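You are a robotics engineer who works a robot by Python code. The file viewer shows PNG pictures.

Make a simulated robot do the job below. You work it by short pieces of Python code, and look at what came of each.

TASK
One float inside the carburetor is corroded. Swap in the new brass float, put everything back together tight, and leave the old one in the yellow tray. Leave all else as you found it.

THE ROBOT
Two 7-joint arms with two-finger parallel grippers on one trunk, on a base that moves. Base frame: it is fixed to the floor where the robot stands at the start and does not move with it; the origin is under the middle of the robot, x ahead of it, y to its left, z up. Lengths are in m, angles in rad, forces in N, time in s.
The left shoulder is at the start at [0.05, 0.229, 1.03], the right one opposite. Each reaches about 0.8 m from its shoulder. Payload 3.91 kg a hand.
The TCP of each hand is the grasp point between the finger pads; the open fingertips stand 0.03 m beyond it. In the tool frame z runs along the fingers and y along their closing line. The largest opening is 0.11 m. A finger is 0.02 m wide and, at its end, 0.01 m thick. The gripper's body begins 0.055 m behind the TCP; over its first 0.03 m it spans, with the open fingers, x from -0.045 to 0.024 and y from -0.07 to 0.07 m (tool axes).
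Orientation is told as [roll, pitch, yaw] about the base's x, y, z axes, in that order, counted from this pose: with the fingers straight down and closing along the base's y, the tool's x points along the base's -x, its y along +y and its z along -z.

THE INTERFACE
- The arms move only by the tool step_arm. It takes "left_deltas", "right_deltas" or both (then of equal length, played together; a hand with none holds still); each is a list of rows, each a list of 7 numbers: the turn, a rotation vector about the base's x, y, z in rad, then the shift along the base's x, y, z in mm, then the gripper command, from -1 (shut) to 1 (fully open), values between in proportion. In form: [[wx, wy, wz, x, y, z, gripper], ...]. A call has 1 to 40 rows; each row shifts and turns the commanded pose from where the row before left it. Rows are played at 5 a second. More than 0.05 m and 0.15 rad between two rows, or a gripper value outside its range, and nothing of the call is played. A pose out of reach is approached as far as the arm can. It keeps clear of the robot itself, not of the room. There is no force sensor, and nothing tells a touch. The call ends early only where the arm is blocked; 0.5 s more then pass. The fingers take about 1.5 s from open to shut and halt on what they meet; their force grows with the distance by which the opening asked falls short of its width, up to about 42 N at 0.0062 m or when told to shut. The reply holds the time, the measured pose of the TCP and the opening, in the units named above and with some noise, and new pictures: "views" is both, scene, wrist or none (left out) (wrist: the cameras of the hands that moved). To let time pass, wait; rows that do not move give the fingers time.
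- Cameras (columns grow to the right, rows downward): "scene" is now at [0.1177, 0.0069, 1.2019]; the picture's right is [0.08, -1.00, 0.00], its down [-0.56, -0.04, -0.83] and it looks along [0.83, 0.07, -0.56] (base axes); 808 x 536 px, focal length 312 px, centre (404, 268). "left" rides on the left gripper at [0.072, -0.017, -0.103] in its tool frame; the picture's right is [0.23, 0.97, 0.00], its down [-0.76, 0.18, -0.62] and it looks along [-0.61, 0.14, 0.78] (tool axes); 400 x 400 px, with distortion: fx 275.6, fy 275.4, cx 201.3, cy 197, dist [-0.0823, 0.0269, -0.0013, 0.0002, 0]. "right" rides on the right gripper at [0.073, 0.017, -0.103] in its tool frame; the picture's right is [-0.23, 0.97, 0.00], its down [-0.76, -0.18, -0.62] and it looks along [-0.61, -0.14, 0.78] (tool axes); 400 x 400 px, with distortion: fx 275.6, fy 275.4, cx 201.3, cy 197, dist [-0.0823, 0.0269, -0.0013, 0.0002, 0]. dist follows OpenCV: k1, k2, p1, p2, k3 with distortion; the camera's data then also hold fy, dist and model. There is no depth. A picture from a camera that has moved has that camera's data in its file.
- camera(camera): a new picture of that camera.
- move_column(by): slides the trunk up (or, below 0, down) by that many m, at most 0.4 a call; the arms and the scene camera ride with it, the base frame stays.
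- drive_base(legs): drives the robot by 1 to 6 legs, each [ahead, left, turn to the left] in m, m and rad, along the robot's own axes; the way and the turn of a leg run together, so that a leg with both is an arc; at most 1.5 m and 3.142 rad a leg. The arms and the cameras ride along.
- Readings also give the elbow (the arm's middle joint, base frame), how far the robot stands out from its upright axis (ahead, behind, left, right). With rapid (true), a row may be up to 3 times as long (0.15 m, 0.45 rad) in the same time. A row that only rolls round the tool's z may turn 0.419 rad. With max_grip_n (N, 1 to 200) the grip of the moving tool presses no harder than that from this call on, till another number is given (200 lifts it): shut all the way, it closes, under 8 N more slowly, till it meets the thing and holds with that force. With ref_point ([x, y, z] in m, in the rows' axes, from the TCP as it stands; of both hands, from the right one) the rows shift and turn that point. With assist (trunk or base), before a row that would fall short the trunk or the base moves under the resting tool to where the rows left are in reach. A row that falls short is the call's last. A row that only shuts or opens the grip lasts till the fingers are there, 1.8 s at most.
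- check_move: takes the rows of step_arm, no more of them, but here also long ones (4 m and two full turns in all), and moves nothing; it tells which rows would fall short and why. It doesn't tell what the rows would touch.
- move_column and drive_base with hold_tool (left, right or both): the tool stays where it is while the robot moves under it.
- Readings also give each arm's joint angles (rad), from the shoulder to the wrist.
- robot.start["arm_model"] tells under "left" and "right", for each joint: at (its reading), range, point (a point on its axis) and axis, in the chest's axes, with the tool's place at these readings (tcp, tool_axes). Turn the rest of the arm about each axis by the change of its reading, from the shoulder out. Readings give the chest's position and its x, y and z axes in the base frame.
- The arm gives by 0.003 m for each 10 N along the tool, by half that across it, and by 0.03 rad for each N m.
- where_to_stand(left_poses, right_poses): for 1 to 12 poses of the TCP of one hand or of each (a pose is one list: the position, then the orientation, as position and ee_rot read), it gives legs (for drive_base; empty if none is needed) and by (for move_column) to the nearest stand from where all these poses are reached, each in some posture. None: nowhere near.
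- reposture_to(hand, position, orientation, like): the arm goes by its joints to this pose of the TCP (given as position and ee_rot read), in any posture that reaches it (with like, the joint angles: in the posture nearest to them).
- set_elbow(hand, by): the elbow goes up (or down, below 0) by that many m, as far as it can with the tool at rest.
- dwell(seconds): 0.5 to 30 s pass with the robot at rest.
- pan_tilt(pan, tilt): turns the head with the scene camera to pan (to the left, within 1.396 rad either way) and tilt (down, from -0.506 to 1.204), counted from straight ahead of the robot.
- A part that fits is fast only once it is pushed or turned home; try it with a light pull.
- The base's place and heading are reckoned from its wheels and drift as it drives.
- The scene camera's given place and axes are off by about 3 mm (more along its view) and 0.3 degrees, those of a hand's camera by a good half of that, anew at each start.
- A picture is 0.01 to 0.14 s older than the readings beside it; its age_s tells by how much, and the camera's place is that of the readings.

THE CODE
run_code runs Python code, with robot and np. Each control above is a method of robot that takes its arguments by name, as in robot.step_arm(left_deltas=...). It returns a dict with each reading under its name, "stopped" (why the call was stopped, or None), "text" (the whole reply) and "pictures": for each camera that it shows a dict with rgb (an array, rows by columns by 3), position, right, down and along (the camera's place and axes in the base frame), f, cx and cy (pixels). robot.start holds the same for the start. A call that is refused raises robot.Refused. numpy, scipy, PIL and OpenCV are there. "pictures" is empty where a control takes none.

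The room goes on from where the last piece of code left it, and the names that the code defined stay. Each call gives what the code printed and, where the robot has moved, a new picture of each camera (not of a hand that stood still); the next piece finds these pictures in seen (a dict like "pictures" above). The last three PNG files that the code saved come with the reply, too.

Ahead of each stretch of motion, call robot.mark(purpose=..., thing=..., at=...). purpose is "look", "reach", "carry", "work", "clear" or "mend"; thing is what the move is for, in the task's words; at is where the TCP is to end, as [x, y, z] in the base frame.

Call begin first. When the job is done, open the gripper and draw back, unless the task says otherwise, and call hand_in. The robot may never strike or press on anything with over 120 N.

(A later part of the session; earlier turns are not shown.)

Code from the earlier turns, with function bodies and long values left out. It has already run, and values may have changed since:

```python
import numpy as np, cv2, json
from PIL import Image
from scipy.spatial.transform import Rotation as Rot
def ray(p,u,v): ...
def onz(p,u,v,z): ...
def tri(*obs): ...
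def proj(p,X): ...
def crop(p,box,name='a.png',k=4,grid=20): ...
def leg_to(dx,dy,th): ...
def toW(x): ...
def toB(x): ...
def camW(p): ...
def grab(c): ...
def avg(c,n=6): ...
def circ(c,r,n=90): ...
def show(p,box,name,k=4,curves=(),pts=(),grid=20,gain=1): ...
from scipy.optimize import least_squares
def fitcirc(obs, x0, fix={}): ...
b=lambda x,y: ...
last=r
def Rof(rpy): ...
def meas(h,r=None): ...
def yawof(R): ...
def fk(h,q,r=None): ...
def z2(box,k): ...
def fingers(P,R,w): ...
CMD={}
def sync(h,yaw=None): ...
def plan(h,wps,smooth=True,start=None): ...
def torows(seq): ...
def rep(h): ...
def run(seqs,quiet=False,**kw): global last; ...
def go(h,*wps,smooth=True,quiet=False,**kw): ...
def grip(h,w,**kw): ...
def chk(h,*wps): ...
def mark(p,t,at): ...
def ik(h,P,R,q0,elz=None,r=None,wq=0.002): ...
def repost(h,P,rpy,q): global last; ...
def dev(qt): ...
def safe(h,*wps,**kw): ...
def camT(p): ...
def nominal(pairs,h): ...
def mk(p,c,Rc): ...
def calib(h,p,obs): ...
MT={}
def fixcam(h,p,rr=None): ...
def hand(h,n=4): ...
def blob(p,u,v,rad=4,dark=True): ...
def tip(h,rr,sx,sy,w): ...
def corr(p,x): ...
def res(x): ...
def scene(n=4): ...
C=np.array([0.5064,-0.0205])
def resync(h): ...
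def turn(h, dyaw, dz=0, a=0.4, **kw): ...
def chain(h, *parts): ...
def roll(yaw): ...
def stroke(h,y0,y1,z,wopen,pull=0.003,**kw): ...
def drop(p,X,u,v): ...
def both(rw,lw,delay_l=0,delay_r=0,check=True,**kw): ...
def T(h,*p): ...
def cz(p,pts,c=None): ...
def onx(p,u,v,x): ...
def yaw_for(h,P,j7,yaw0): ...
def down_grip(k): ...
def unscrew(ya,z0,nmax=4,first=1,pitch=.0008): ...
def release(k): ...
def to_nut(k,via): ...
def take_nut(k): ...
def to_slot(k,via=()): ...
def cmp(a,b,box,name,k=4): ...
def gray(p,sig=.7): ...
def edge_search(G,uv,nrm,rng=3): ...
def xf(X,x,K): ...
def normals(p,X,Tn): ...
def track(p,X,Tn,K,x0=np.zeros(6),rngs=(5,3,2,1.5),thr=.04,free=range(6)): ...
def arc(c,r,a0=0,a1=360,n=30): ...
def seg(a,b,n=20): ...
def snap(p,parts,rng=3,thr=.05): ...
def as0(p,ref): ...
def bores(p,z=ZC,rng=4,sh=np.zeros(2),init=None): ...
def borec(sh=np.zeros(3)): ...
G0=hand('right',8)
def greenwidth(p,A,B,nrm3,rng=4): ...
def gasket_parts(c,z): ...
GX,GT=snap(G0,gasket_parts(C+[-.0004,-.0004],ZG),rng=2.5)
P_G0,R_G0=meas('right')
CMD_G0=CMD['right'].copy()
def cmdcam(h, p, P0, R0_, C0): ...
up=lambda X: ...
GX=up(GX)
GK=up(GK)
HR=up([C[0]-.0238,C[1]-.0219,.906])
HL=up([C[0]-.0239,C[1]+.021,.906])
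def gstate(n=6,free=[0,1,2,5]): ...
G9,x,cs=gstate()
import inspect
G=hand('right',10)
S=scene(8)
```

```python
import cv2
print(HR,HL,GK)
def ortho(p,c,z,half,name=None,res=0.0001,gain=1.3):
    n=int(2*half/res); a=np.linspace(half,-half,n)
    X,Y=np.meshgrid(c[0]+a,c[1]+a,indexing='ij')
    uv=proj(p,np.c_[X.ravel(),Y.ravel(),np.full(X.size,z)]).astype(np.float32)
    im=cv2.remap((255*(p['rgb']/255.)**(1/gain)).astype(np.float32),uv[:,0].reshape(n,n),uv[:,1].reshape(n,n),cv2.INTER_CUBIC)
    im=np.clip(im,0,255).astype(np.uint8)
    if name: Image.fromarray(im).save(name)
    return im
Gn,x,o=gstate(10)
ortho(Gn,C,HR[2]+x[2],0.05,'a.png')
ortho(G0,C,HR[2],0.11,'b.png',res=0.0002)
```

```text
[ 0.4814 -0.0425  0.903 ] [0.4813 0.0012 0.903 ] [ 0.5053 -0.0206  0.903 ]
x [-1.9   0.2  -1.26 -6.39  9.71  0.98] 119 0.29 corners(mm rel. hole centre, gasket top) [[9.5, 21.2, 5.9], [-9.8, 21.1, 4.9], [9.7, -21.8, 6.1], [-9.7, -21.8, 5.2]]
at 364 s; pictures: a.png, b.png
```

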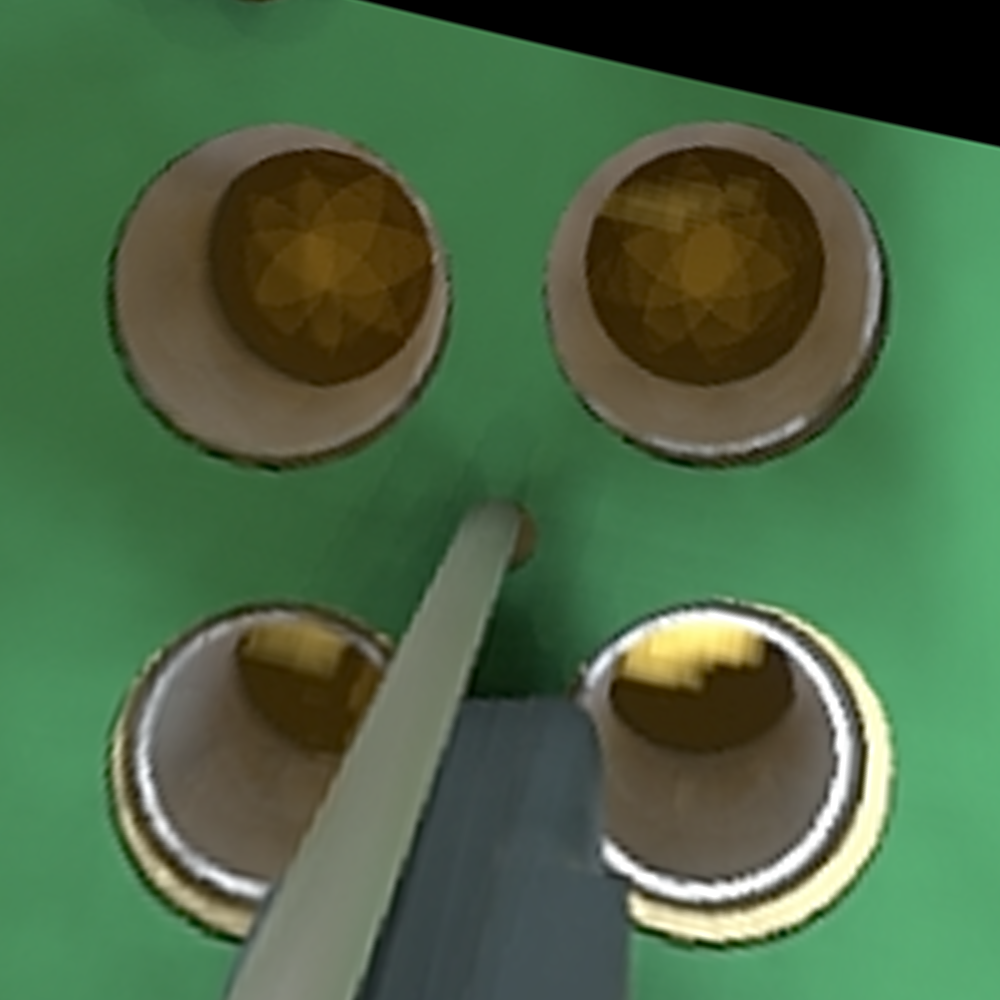

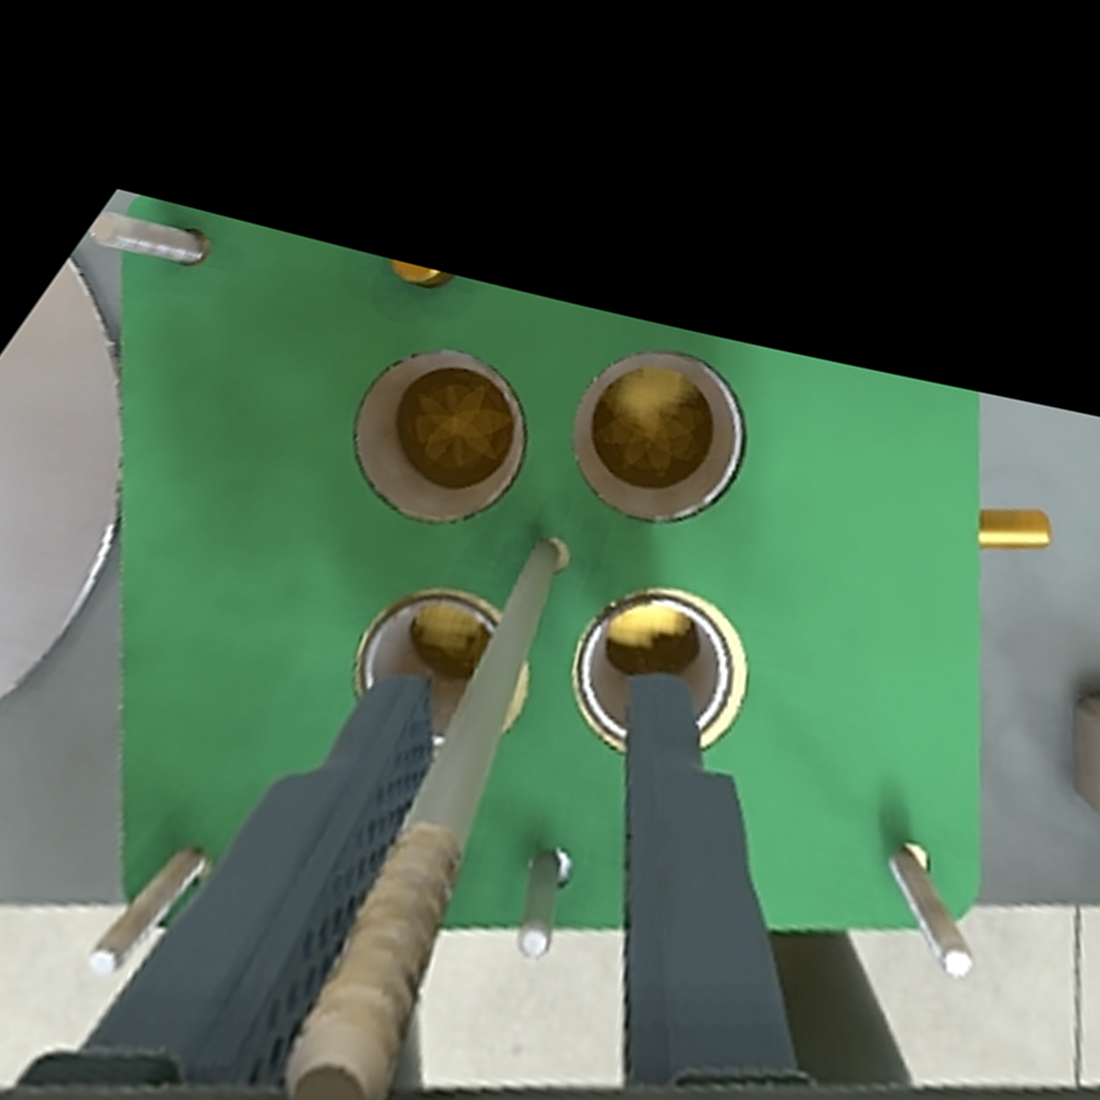

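```python
def polar(p,c,z,r0=0.009,r1=0.021,gain=1.3):
    th=np.radians(np.arange(0,360,0.3)); r=np.arange(r1,r0,-0.00005)
    R_,T_=np.meshgrid(r,th,indexing='ij')
    uv=proj(p,np.c_[c[0]+(R_*np.cos(T_)).ravel(),c[1]+(R_*np.sin(T_)).ravel(),np.full(R_.size,z)]).astype(np.float32)
    im=cv2.remap((255*(p['rgb']/255.)**(1/gain)).astype(np.float32),uv[:,0].reshape(R_.shape),uv[:,1].reshape(R_.shape),cv2.INTER_CUBIC)
    im=np.clip(im,0,255).astype(np.uint8)
    for k in range(0,R_.shape[0],20): im[k,::12]=(255,0,0) if (21-k//20)%5==0 else (255,255,0)
    return im
Gn,P,R=cmdcam('right',avg('right',16),P_G0,R_G0,CMD_G0)
x,n_,e=track(Gn,GX,GT,GK,np.r_[gstate.x[:3],0,0,0],rngs=(3,2,1.5,1.5),free=[0,1,2,5]); print(np.round(x*1000,2),n_,e)
hs=xf(np.array([HR,HL,HR+[.048,0,0],HL+[.048,0,0]]),x,GK); print(hs,Gn['position'])
Image.fromarray(np.vstack([polar(Gn,h,h[2]) for h in hs])).save('a.png')
```

```text
[-1.82  0.02 -1.17  0.    0.    1.99] 116 0.35268888526789877
[[ 0.4797 -0.0425  0.9018]
 [ 0.4795  0.0011  0.9018]
 [ 0.5277 -0.0425  0.9018]
 [ 0.5275  0.0012  0.9018]] [ 0.5472 -0.037   1.0452]
at 364 s; pictures: a.png
```

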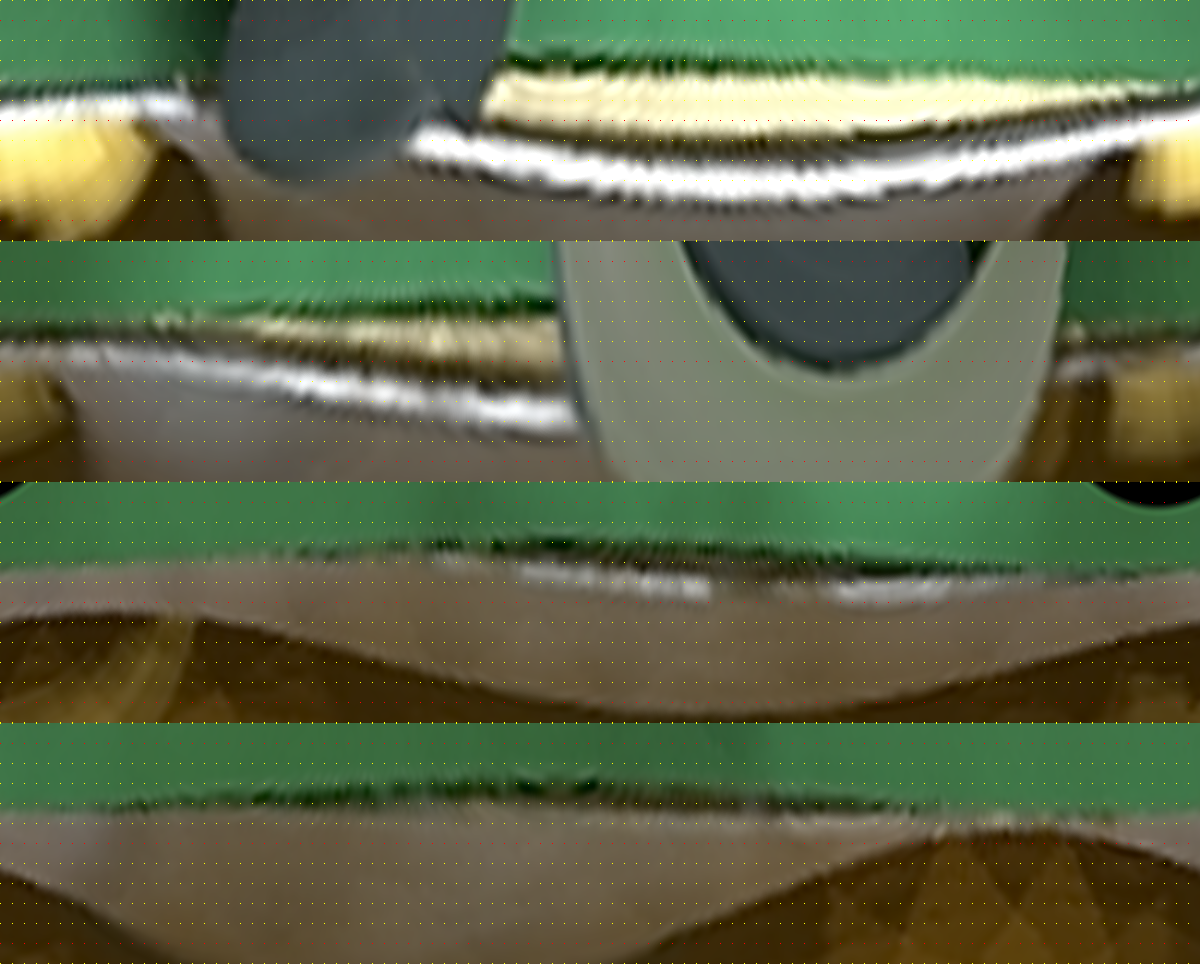

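```python
c0=CMD['right'].copy()
cc=T('right',C[0],C[1],0)[:2]
s=np.linspace(0,1,29)
seq=[]
r0=cc[0]-c0[0]; print(r0,cc,c0)
for u in s:
    e=u*u*(3-2*u); e=0.55*u+0.45*e
    psi=-np.pi+np.pi*e
    b=np.sin(np.pi*u)**0.8 if 0<u<1 else 0
    r=r0+(0.0285-r0)*u+0.010*b
    z=c0[2]+(0.943-c0[2])*u+0.04*b
    seq.append([cc[0]+r*np.cos(psi),cc[1]+r*np.sin(psi)+(c0[1]-cc[1])*(1-u),z,0,np.radians(3),psi,0.020*min(1,u*3)])
seq=np.array(seq); seq[0]=c0
print(np.abs(np.diff(seq[:,5])).max())
print(robot.check_move(right_deltas=torows(seq))['text'][:300])
```

```text
0.02779486818867488 [ 0.5084 -0.0202] [ 0.4806 -0.021   0.939   0.      0.0524 -3.1416  0.    ]
0.1373158778753374
every row is in reach
at 364 s; pictures: scene
```

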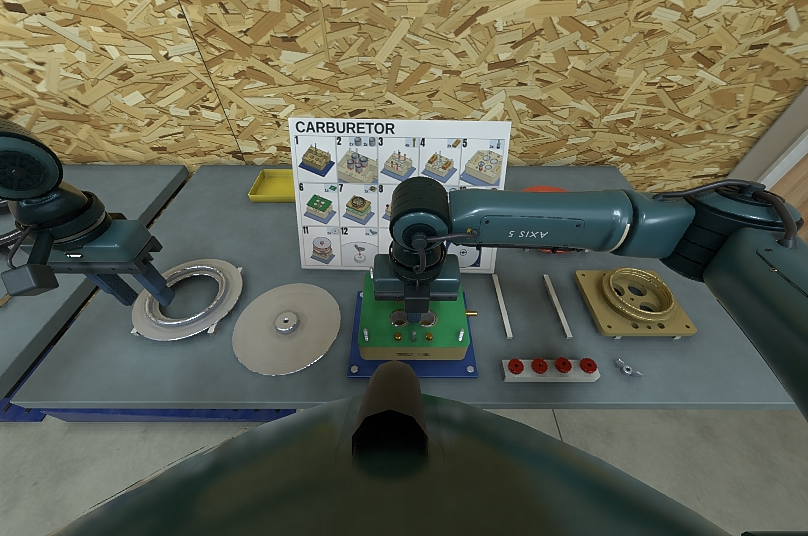

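```python
mark('mend','gasket',[C[0]+0.0285,C[1],0.943])
run({'right':seq})
Ps=[];Rs=[]
H0=hand('right',8)
P,R=meas('right'); print(P)
show(H0,(60,0,360,300),'a.png',3,gain=1.3)
ortho(H0,C,0.904,0.06,'b.png',res=0.00012)
print(GX.shape, np.round((GX-GK)[::6]*1000,1).tolist())
```

```text
right t=369.7 P=[ 0.5345 -0.0209  0.9437] err_mm=[-2.4 -0.7  0.7] yaw=0.000 rerr=[-0.     0.002  0.   ] w=0.0204 j7=-1.836 
[ 0.5345 -0.0209  0.9437]
(134, 3) [[41.4, 21.9, 0.0], [32.5, 36.5, 0.0], [15.6, 36.3, 0.0], [7.0, 21.9, 0.0], [15.7, 7.7, 0.0], [32.2, 7.7, 0.0], [40.5, -19.0, 0.0], [29.8, -5.7, 0.0], [13.1, -9.0, 0.0], [6.6, -25.0, 0.0], [18.5, -37.1, 0.0], [34.7, -34.5, 0.0], [-26.9, -38.9, 0.0], [-21.1, -5.5, 0.0], [-48.6, -85.5, 0.0], [-34.3, -86.1, 0.0], [-19.7, -85.6, 0.0], [-5.2, -85.5, 0.0], [-48.1, 85.7, 0.0], [-25.9, 85.6, 0.0], [-3.7, 85.7, 0.0], [-75.0, -61.1, 0.0], [-74.8, -48.0, 0.0]]
at 370 s; pictures: scene, right, a.png, b.png
```

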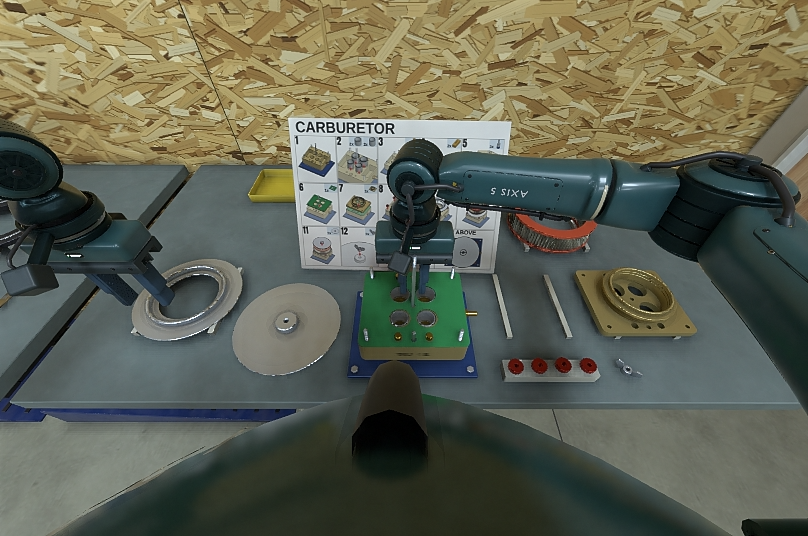

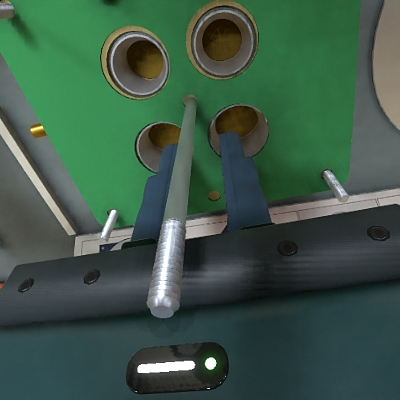

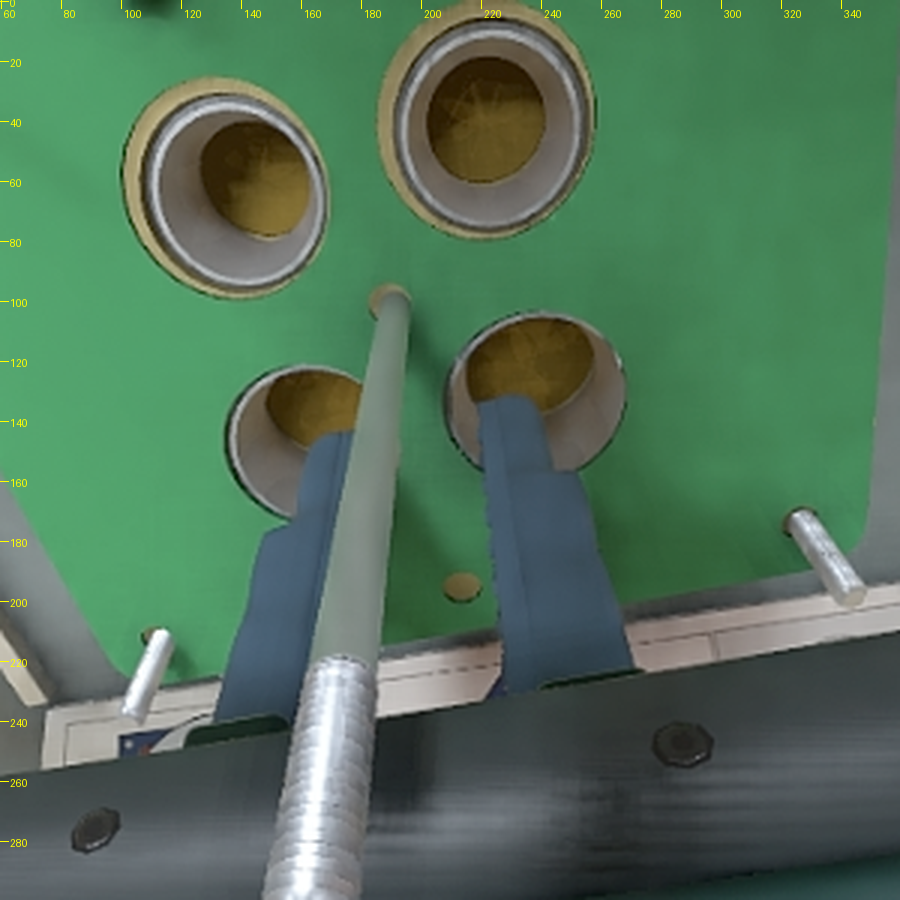

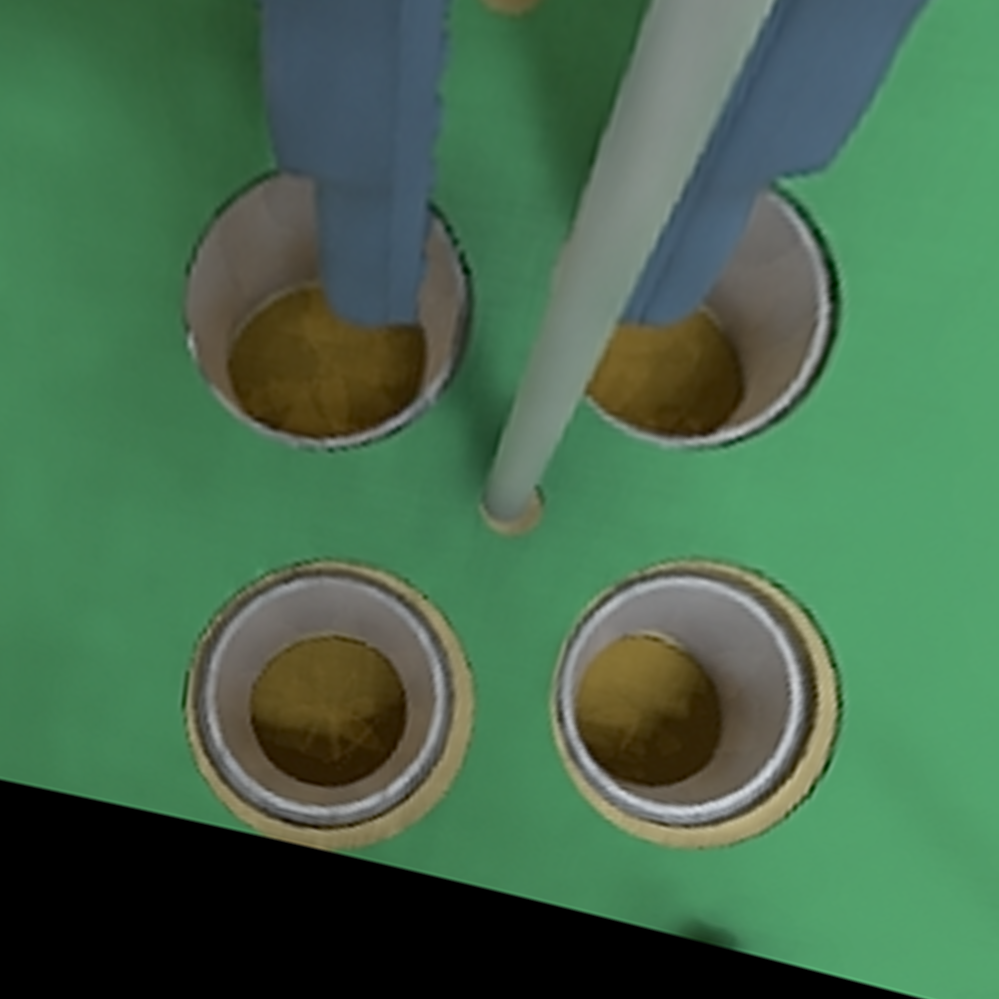

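```python
Rz180=np.diag([-1.,-1,1])
GX2=(GX-GK)@Rz180+GK; GT2=GT@Rz180
P_H0,R_H0=meas('right'); CMD_H0=CMD['right'].copy()
def gst(n=8,free=[0,1,2,5],quiet=False):
    G,P,R=cmdcam('right',avg('right',n),P_H0,R_H0,CMD_H0)
    x0=gst.x.copy()
    for i in range(6):
        if i not in free: x0[i]=0
    x,n_,e=track(G,GX2,GT2,GK,x0,rngs=(4,3,2,1.5,1.5),free=free); gst.x=x
    w=last['right_width']; hs=xf((np.array([HR,HL])-GK)@Rz180+GK,x,GK)
    Rg=Rot.from_rotvec(x[3:]).as_matrix()
    out=[]
    for sy,hc in((1,hs[0]),(-1,hs[1])):
        for sx in(1,-1): out.append(Rg.T@(P+R@np.array([sx*.0097,sy*(w+.0004)/2,.03])-hc)*1000)
    print('x',np.round(x*1000,2),n_,round(e,2),'corners',np.round(out,1).tolist(),'w',w)
    return G,x,np.array(out)
gst.x=np.array([0,-.0015,0,0,0,0.])
G,x,o=gst(); G,x6,o6=gst(free=[0,1,2,3,4,5])
show(G,(60,0,360,240),'a.png',4,pts=xf(GX2,x6,GK),gain=1.3)
```

```text
x [-0.19 -1.16  1.78  0.    0.   -0.78] 119 0.39 corners [[-5.8, -10.6, 9.5], [13.6, -10.5, 8.4], [-5.8, 12.3, 9.5], [13.5, 12.3, 8.4]] w 0.0204
x [ -0.07  -1.51   1.43   4.01 -11.26   7.54] 117 0.35 corners [[-5.7, -10.3, 9.6], [13.7, -10.5, 8.3], [-5.9, 12.6, 9.7], [13.4, 12.4, 8.4]] w 0.0204
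at 370 s; pictures: a.png
```

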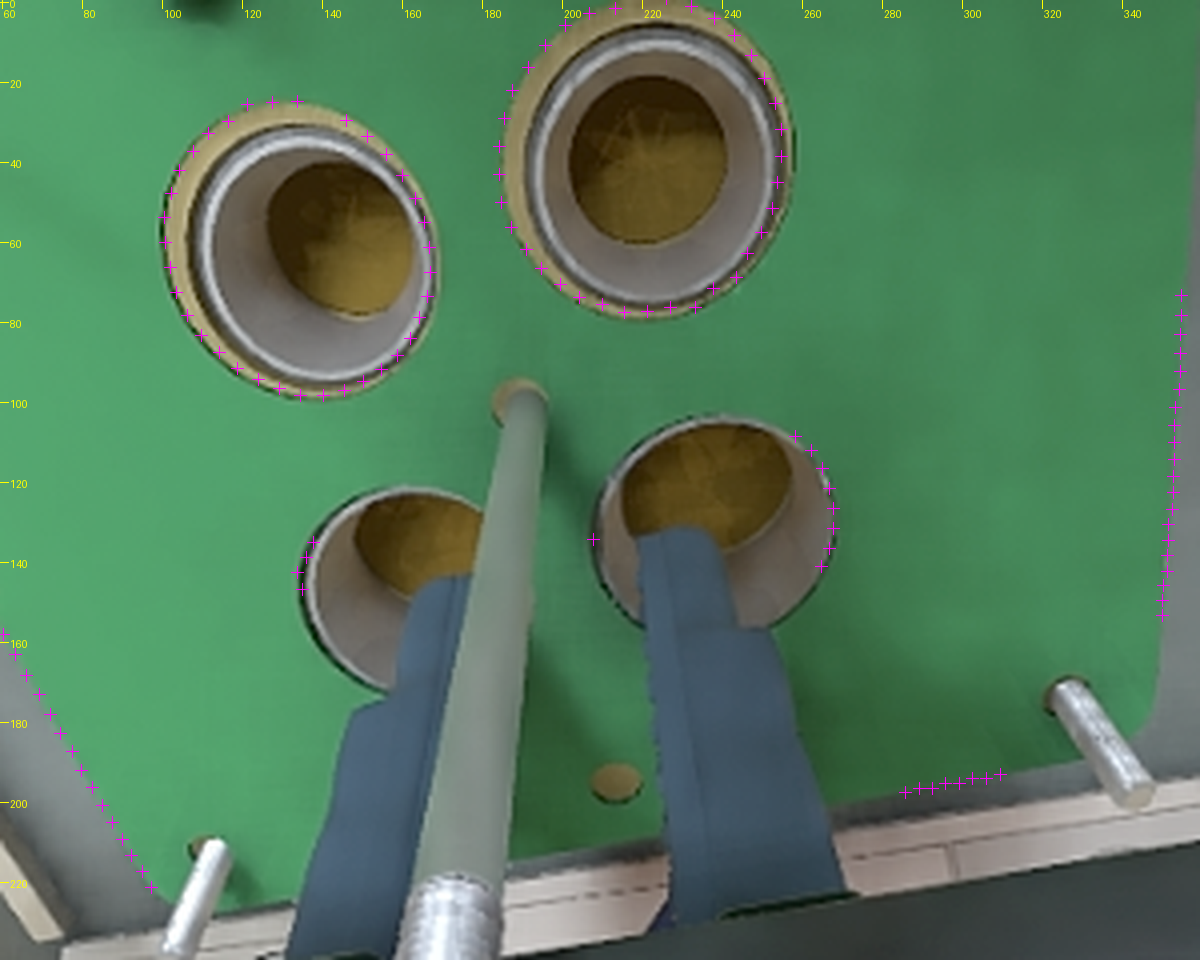

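```python
from scipy.ndimage import map_coordinates, gaussian_filter
def green(p):
    a=p['rgb'].astype(float); return (a[...,1]-a[...,0])/(a[...,1]+a[...,0]+20)
def gmodel():
    X=[];N=[]
    for sx in(1,-1):
        for sy in(1,-1):
            for t in np.radians(np.arange(0,360,8)):
                X.append([sx*.024+.01735*np.cos(t),sy*.022+.01735*np.sin(t),0]); N.append([-np.cos(t),-np.sin(t),0])
    for s_ in(1,-1):
        for a in np.arange(-.06,.061,.003): X.append([a,s_*.0855,0]); N.append([0,s_,0])
        for a in np.arange(-.07,.071,.004): X.append([s_*.075,a,0]); N.append([s_,0,0])
    return np.array(X),np.array(N,float)
GMX,GMN=gmodel()
def toolcam(h,p):
    m,Rc=MT[h]; return mk(p,m,Rc)
def gfit(p,P,R,x0,free=range(6),rngs=(5,3,2,2),ret=False):
    # p camera in W; x = gasket centre(top) + rotvec
    g=green(p); x=np.array(x0,float); free=list(free)
    f=lambda X,x:X@Rot.from_rotvec(x[3:]).as_matrix().T+x[:3]
    for rng in rngs:
        a=proj(p,f(GMX,x)); b=proj(p,f(GMX+GMN*1e-4,x)); n=b-a; n/=np.linalg.norm(n,axis=1)[:,None]
        s=np.arange(-rng-2,rng+2.01,.1); q=a[:,None]+s[None,:,None]*n[:,None]
        v=map_coordinates(g,[q[...,1],q[...,0]],order=1,mode='nearest')
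        vi=v[:,:10].mean(1); vo=v[:,-10:].mean(1); ok=(vi>.2)&(vo<.06)&(a.min(1)>rng+3)&(a.max(1)<396-rng)
        mid=(vi+vo)/2; idx=np.argmax(v<mid[:,None],1); off=s[idx]-.05
        ok&=np.abs(off)<=rng
        tg=a+off[:,None]*n
        def res(y):
            z=x.copy(); z[free]=y; return ((proj(p,f(GMX[ok],z))-tg[ok])*n[ok]).sum(1)
        o=least_squares(res,x[free],loss='cauchy',f_scale=.4,x_scale=np.array([.001]*3+[.01]*3)[free]); x[free]=o.x
    return x,ok,float(np.median(np.abs(o.fun))),tg
def gcorn(p,w,x0,free=range(6),h='right'):
    m,Rc=MT[h]
    # tool pose from camera pose
    Rcam=np.c_[p['right'],p['down'],p['along']]; R=Rcam@Rc.T; P=p['position']-R@m
    x,ok,e,tg=gfit(p,P,R,x0,free)
    Rg=Rot.from_rotvec(x[3:]).as_matrix(); out=[]
    for sy in(1,-1):
        for sx in(1,-1):
            c=Rg.T@(P+R@np.array([sx*.0085,sy*w/2,.03])-x[:3]); hc=np.array([np.sign(c[0])*.024,np.sign(c[1])*.022,0]); out.append((c-hc)*1000)
    print('gasket',np.round(x[:3],4),np.round(x[3:]*1000,1),ok.sum(),round(e,2),'corners',np.round(out,1).tolist(),'w',w)
    return x,np.array(out),ok,tg
for nm in ['G5','G6','G7','G8','G9','Gn','H0']:
    p=globals()[nm]; print(nm,np.round(p['position'],4))
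    gcorn(p,0.018,np.r_[C[0]-.001,C[1]-.001,.903,0,0,0],free=[0,1,2,5]); x,o,ok,tg=gcorn(p,0.018,np.r_[C[0]-.001,C[1]-.001,.903,0,0,0])
show(H0,(60,0,360,240),'a.png',4,pts=(GMX@Rot.from_rotvec(x[3:]).as_matrix().T+x[:3])[ok],gain=1.3)
```

```text
G5 [ 0.5483 -0.0372  1.0402]
gasket [ 0.5047 -0.0213  0.9014] [0.  0.  3.3] 230 0.36 corners [[8.3, 13.3, 1.5], [-8.7, 13.3, 0.7], [8.3, -12.7, 1.5], [-8.6, -12.7, 0.7]] w 0.018
gasket [ 0.5047 -0.0212  0.9015] [-3.6  5.6  2.2] 234 0.26 corners [[8.3, 13.2, 1.4], [-8.7, 13.2, 0.5], [8.3, -12.8, 1.4], [-8.7, -12.8, 0.5]] w 0.018
G6 [ 0.5483 -0.0372  1.0402]
gasket [ 0.5036 -0.0221  0.9014] [0.  0.  7.6] 218 0.39 corners [[9.3, 14.1, 1.5], [-7.7, 14.2, 0.7], [9.4, -11.9, 1.5], [-7.5, -11.8, 0.7]] w 0.018
gasket [ 0.5036 -0.0219  0.9013] [-8.   8.6  3.7] 232 0.25 corners [[9.3, 13.9, 1.4], [-7.6, 13.9, 0.5], [9.4, -12.1, 1.6], [-7.6, -12.1, 0.6]] w 0.018
G7 [ 0.5483 -0.0372  1.0438]
gasket [ 0.504  -0.0212  0.9019] [0.  0.  4.2] 231 0.34 corners [[8.9, 13.2, 4.7], [-8.0, 13.2, 3.8], [9.0, -12.8, 4.6], [-8.0, -12.8, 3.8]] w 0.018
gasket [ 0.5041 -0.021   0.902 ] [-5.4 -1.6  3.3] 229 0.25 corners [[8.9, 13.0, 4.5], [-8.1, 13.0, 3.7], [8.9, -13.0, 4.6], [-8.0, -13.0, 3.8]] w 0.018
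G8 [ 0.5472 -0.037   1.0438]
gasket [ 0.504  -0.0206  0.9018] [0.  0.  3.8] 230 0.34 corners [[7.9, 12.9, 4.8], [-9.1, 12.9, 4.0], [7.9, -13.1, 4.8], [-9.0, -13.1, 3.9]] w 0.018
gasket [ 0.504  -0.0205  0.9019] [-4.7 -0.9  2.4] 233 0.25 corners [[7.9, 12.7, 4.7], [-9.1, 12.7, 3.8], [7.9, -13.3, 4.7], [-9.1, -13.3, 3.9]] w 0.018
G9 [ 0.5472 -0.037   1.0402]
gasket [ 0.5041 -0.0205  0.9012] [0.  0.  4.7] 232 0.36 corners [[7.8, 12.7, 1.8], [-9.2, 12.8, 0.9], [7.8, -13.3, 1.7], [-9.1, -13.2, 0.9]] w 0.018
gasket [ 0.5041 -0.0203  0.9013] [-5.4  0.   2.7] 230 0.25 corners [[7.8, 12.5, 1.6], [-9.2, 12.6, 0.7], [7.8, -13.5, 1.6], [-9.2, -13.4, 0.8]] w 0.018
Gn [ 0.5472 -0.037   1.0452]
gasket [ 0.5031 -0.0206  0.902 ] [0.  0.  7.3] 235 0.42 corners [[8.7, 12.9, 5.9], [-8.2, 13.0, 5.1], [8.8, -13.1, 5.9], [-8.1, -13.0, 5.1]] w 0.018
gasket [ 0.5032 -0.0205  0.902 ] [-4.9  3.5  5.7] 238 0.36 corners [[8.6, 12.7, 5.8], [-8.3, 12.8, 4.9], [8.7, -13.3, 5.9], [-8.3, -13.2, 5.0]] w 0.018
H0 [ 0.4658 -0.0045  1.0518]
gasket [ 0.5055 -0.0218  0.9051] [0.  0.  4.8] 229 0.32 corners [[-5.1, -12.1, 9.1], [11.8, -12.2, 8.2], [-5.2, 13.9, 9.1], [11.7, 13.8, 8.2]] w 0.018
gasket [ 0.5056 -0.0217  0.9051] [-1.5  3.7  4.2] 229 0.34 corners [[-5.2, -12.2, 9.2], [11.8, -12.3, 8.3], [-5.3, 13.8, 9.2], [11.7, 13.7, 8.3]] w 0.018
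at 370 s; pictures: a.png
```

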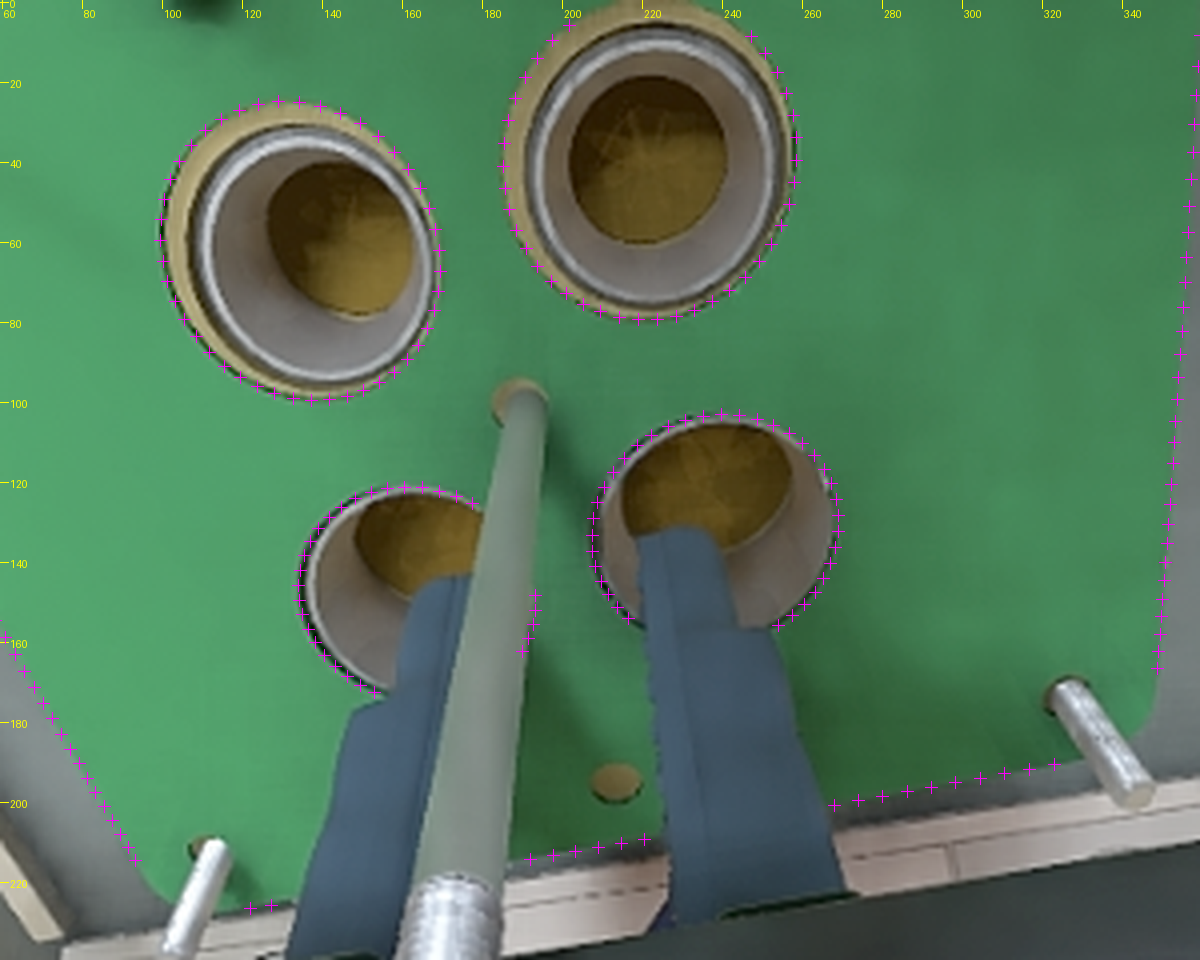

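```python
mark('reach','gasket',[0.532,-0.021,0.936])
go('right',dict(d=[-0.0024,0,-0.0078],pitch=np.radians(2.3),v=0.003),max_grip_n=3.5)
GXs=np.r_[C[0]-.001,C[1]-.001,.905,0,0,0]
def gs(n=8,free=range(6)):
    global GXs
    G,P,R=cmdcam('right',avg('right',n),P_H0,R_H0,CMD_H0)
    x,o,ok,tg=gcorn(G,last['right_width'],GXs,free); GXs=x; return G,x,o
G,x,o=gs()
if 0.2<o[:,2].min()<1.1:
    grip('right',0.0)
    G,x,o=gs()
show(G,(120,90,290,190),'a.png',6,gain=1.3)
```

```text
right t=370.8 P=[ 0.5329 -0.0202  0.9363] err_mm=[-1.6  0.   1.1] yaw=0.000 rerr=[ 0.001  0.002 -0.002] w=0.0204 j7=-1.826 
gasket [ 0.5054 -0.0218  0.9032] [ 0.2 -2.7  3. ] 225 0.33 corners [[-7.1, -10.9, 3.0], [9.9, -11.0, 2.3], [-7.1, 12.7, 3.1], [9.9, 12.6, 2.3]] w 0.0204
at 371 s; pictures: scene, right, a.png
```

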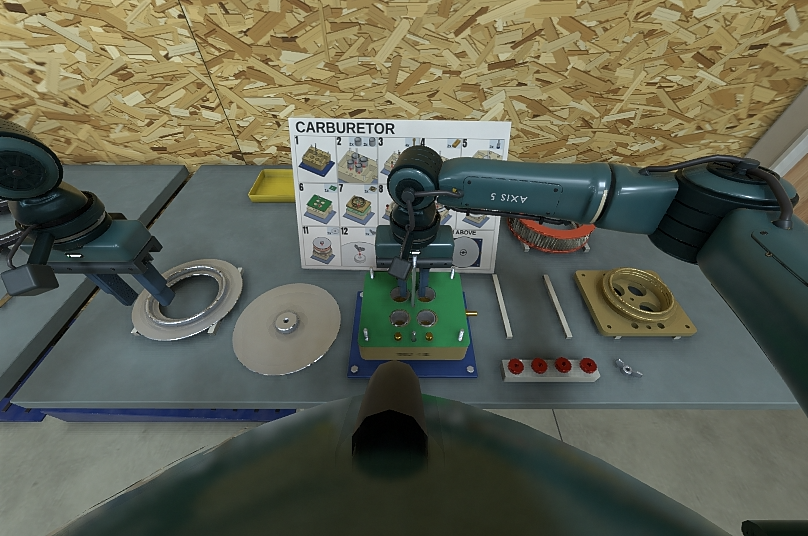

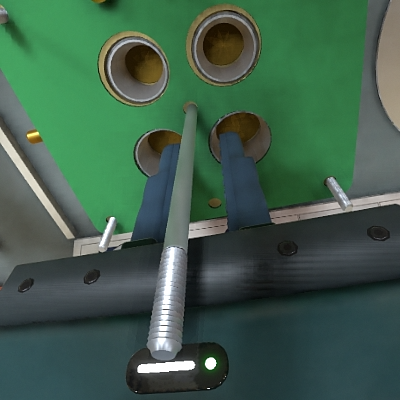

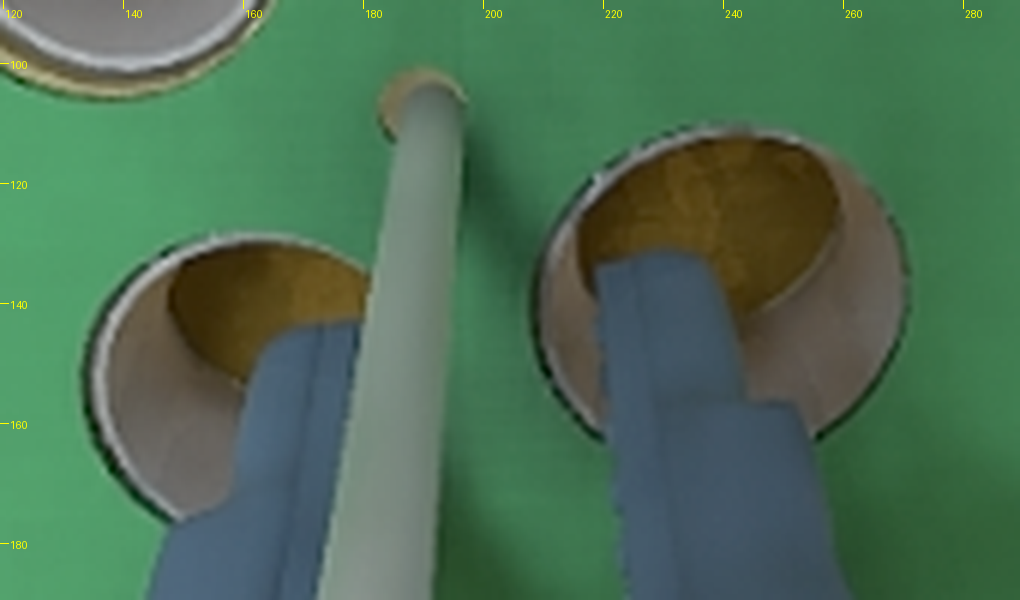

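```python
A=np.array([grab('right')['position'] for _ in range(12)]); print(A.mean(0),A.std(0))
print(G['position'], hand('right',1)['position'])
print(last['text'][:900])
Sx=scene(8); show(Sx,(365,215,465,325),'a.png',9,gain=1.3)
show(G,(100,280,260,400),'b.png',6,gain=1.6)
ortho(G,np.array([C[0]+.024,C[1]]),GXs[2],0.045,'c.png',res=0.0001)
```

```text
[ 0.4654 -0.0025  1.0435] [0. 0. 0.]
[ 0.4621 -0.0045  1.0431] [ 0.463  -0.0038  1.0436]
clock: 370.8
left_position: [0.9695, -0.1015, 1.0002]
left_ee_rot: [0.001, 0.001, 0.71]
left_width: 0.043
left_joint angles: [1.08, 1.365, -1.035, 2.058, 1.511, -1.665, 0.661]
left_elbow: [0.6723, -0.1335, 1.1667]
right_position: [1.2644, -0.3491, 0.9363]
right_ee_rot: [0.001, 0.042, 0.705]
right_width: 0.0204
right_joint angles: [1.422, 0.309, -1.595, 1.616, -1.674, 1.52, -1.826]
right_elbow: [1.384, -0.6219, 1.1474]
right joints allow a turn about the tool's z of: [4.887, -1.047]
trunk travel left (down, up): [-0.413, 0.09]
robot x, y, heading: [0.9191, -0.6164, 0.716]
stands out: [0.486, 0.295, 0.595, 0.359]
chest position: [0.921, -0.6181, 1.1934]
chest axes: [[0.7584, 0.6518, 0.0004], [-0.6518, 0.7584, 0.0], [-0.0003, -0.0002, 1.0]]
head pan, tilt: [0.002, 0.85]
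at 371 s; pictures: a.png, b.png, c.png
```

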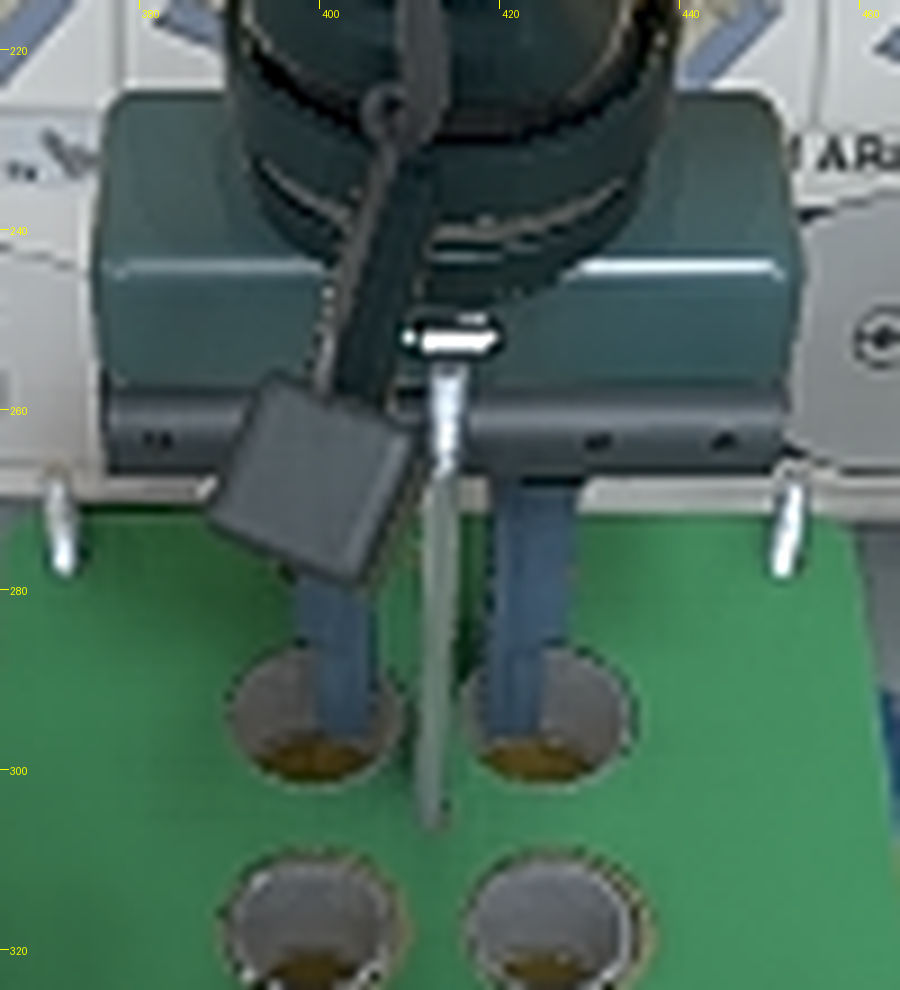

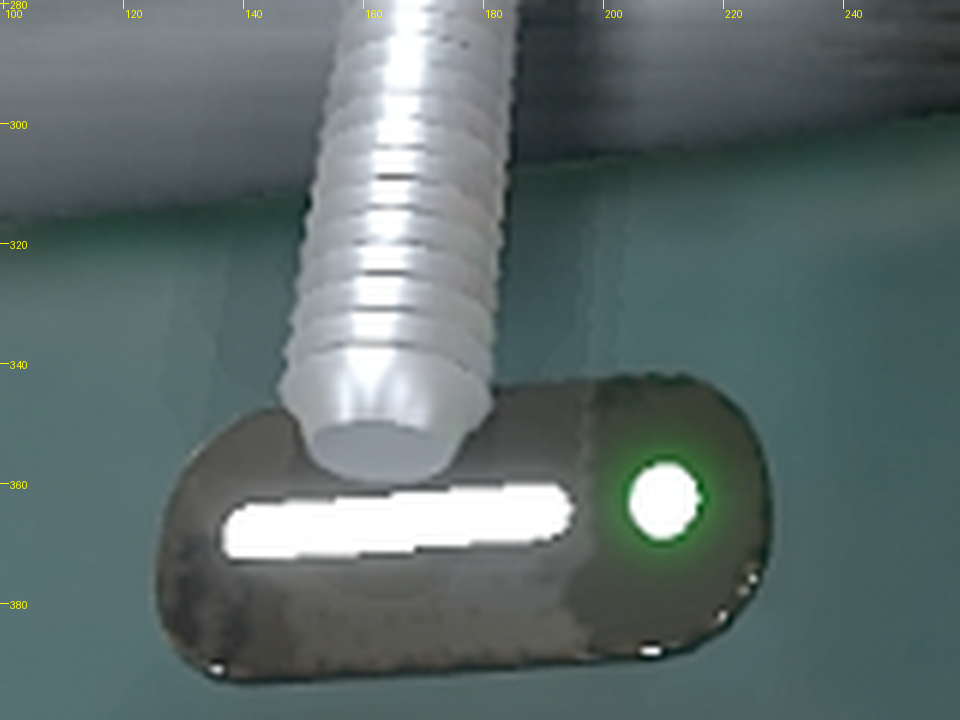

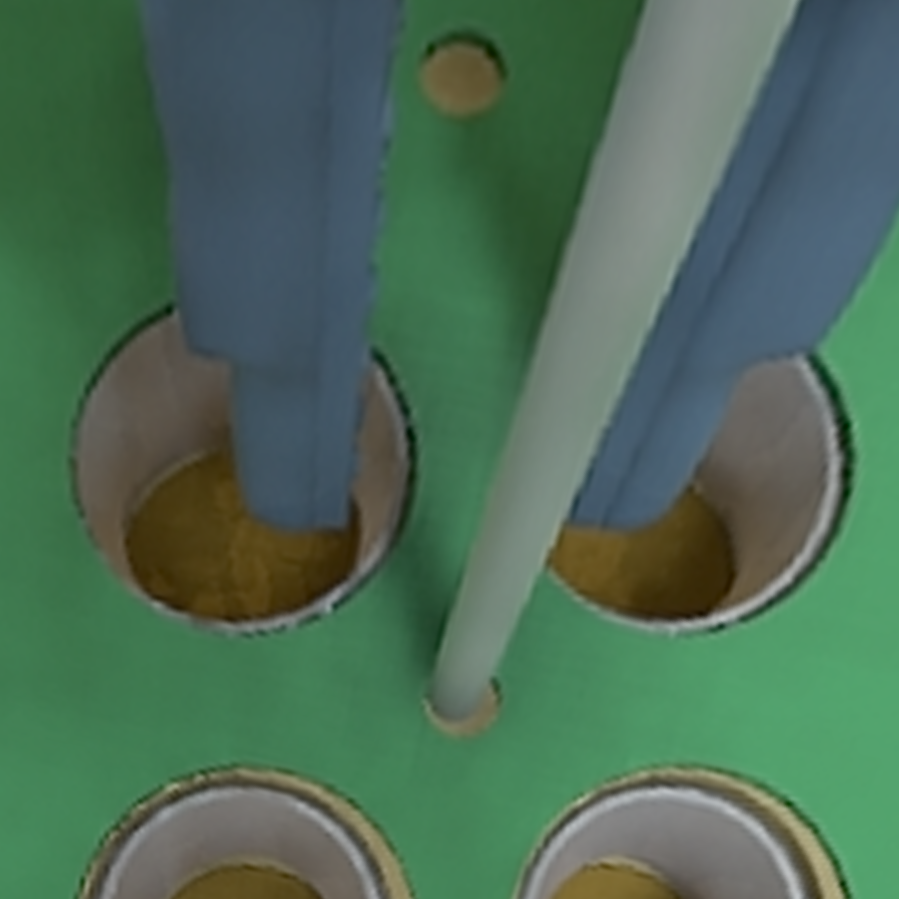

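```python
H1=G
show(H0,(130,280,200,330),'a.png',10,gain=1.0,grid=10)
show(H1,(130,325,200,375),'b.png',10,gain=1.0,grid=10)
show(G9,(120,330,190,380),'c.png',10,gain=1.0,grid=10)
```

```text
at 371 s; pictures: a.png, b.png, c.png
```

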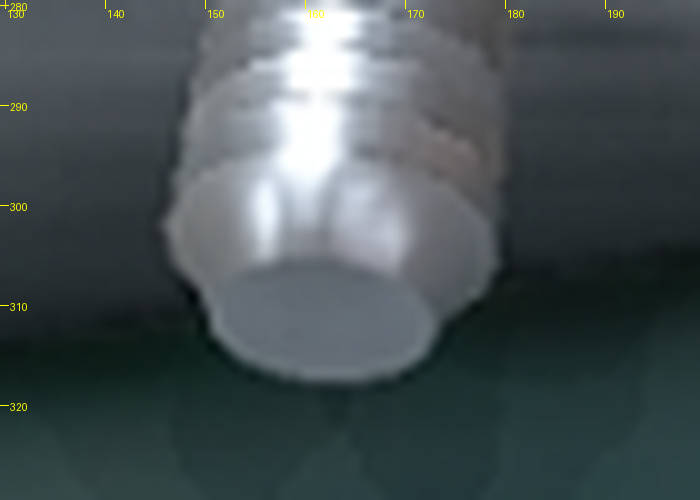

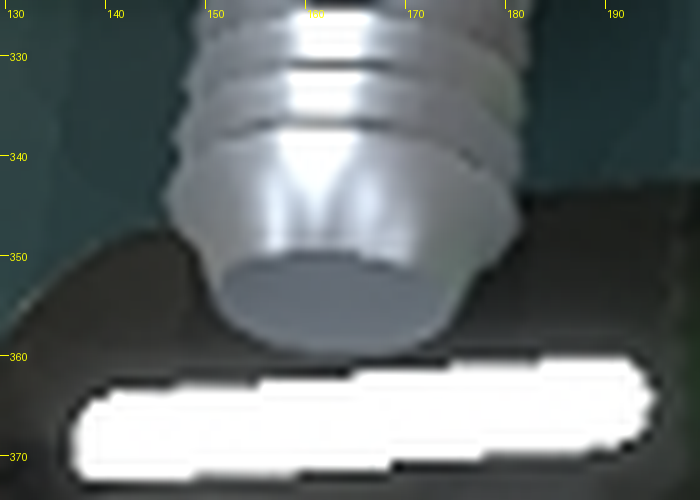

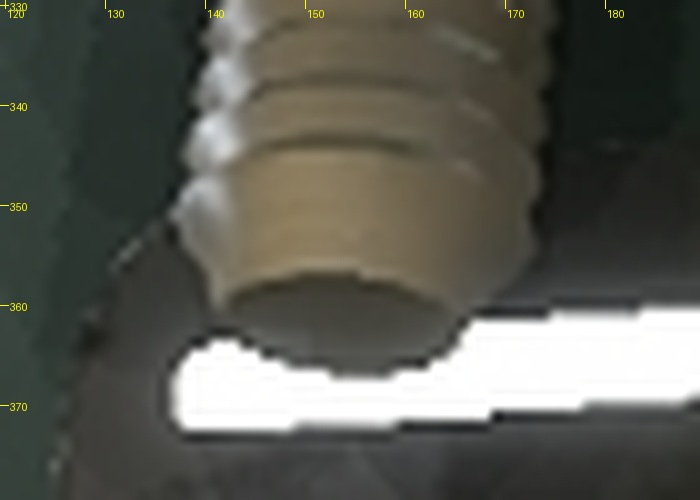

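```python
for nm,uv,sx in (('H0',(161.4,311.1),C[0]+0.0002),('H1',(162.5,354.2),C[0]+0.0002),('G9',(153.3,361.4),None)):
    p=globals()[nm]
    if sx is None: sx=0.5041+0.0008
    d=np.array(ray(p,*uv)) if len(inspect.signature(ray).parameters)==3 else np.array(ray(p,uv))
    if d.ndim>1: d=d[-1]
    t=(sx-p['position'][0])/d[0]; X=p['position']+t*d
    m,Rc=MT['right']; Rcam=np.c_[p['right'],p['down'],p['along']]; R=Rcam@Rc.T; P=p['position']-R@m
    print(nm,X,'d',d,'tool',R.T@(X-P))
```

```text
H0 [ 0.5066 -0.0214  1.0251] d [ 0.7904 -0.328  -0.5174] tool [ 0.0322 -0.0006 -0.0797]
H1 [ 0.5066 -0.0216  1.0228] d [ 0.8587 -0.3306 -0.3916] tool [ 0.0291 -0.0008 -0.0858]
G9 [ 0.5049 -0.0194  1.0216] d [-0.8549  0.3564 -0.3769] tool [ 0.0313 -0.0013 -0.0877]
at 371 s; pictures: none, as the robot has not moved
```

```python
grip('right',0.026)
G,x,o=gs(); H2=G
show(G,(130,325,200,375),'b.png',10,gain=1.0,grid=10)
```

```text
right t=371.4 P=[ 0.5345 -0.0209  0.9353] err_mm=[ 0.  -0.7  0.1] yaw=0.000 rerr=[-0.001  0.002 -0.002] w=0.0262 j7=-1.824 
gasket [ 0.5054 -0.0219  0.9055] [ 1.1 -1.   3.3] 221 0.33 corners [[-7.0, -7.9, 0.8], [10.0, -8.0, 0.0], [-7.1, 9.9, 0.8], [9.9, 9.8, 0.1]] w 0.0262
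at 371 s; pictures: scene, right, b.png
```

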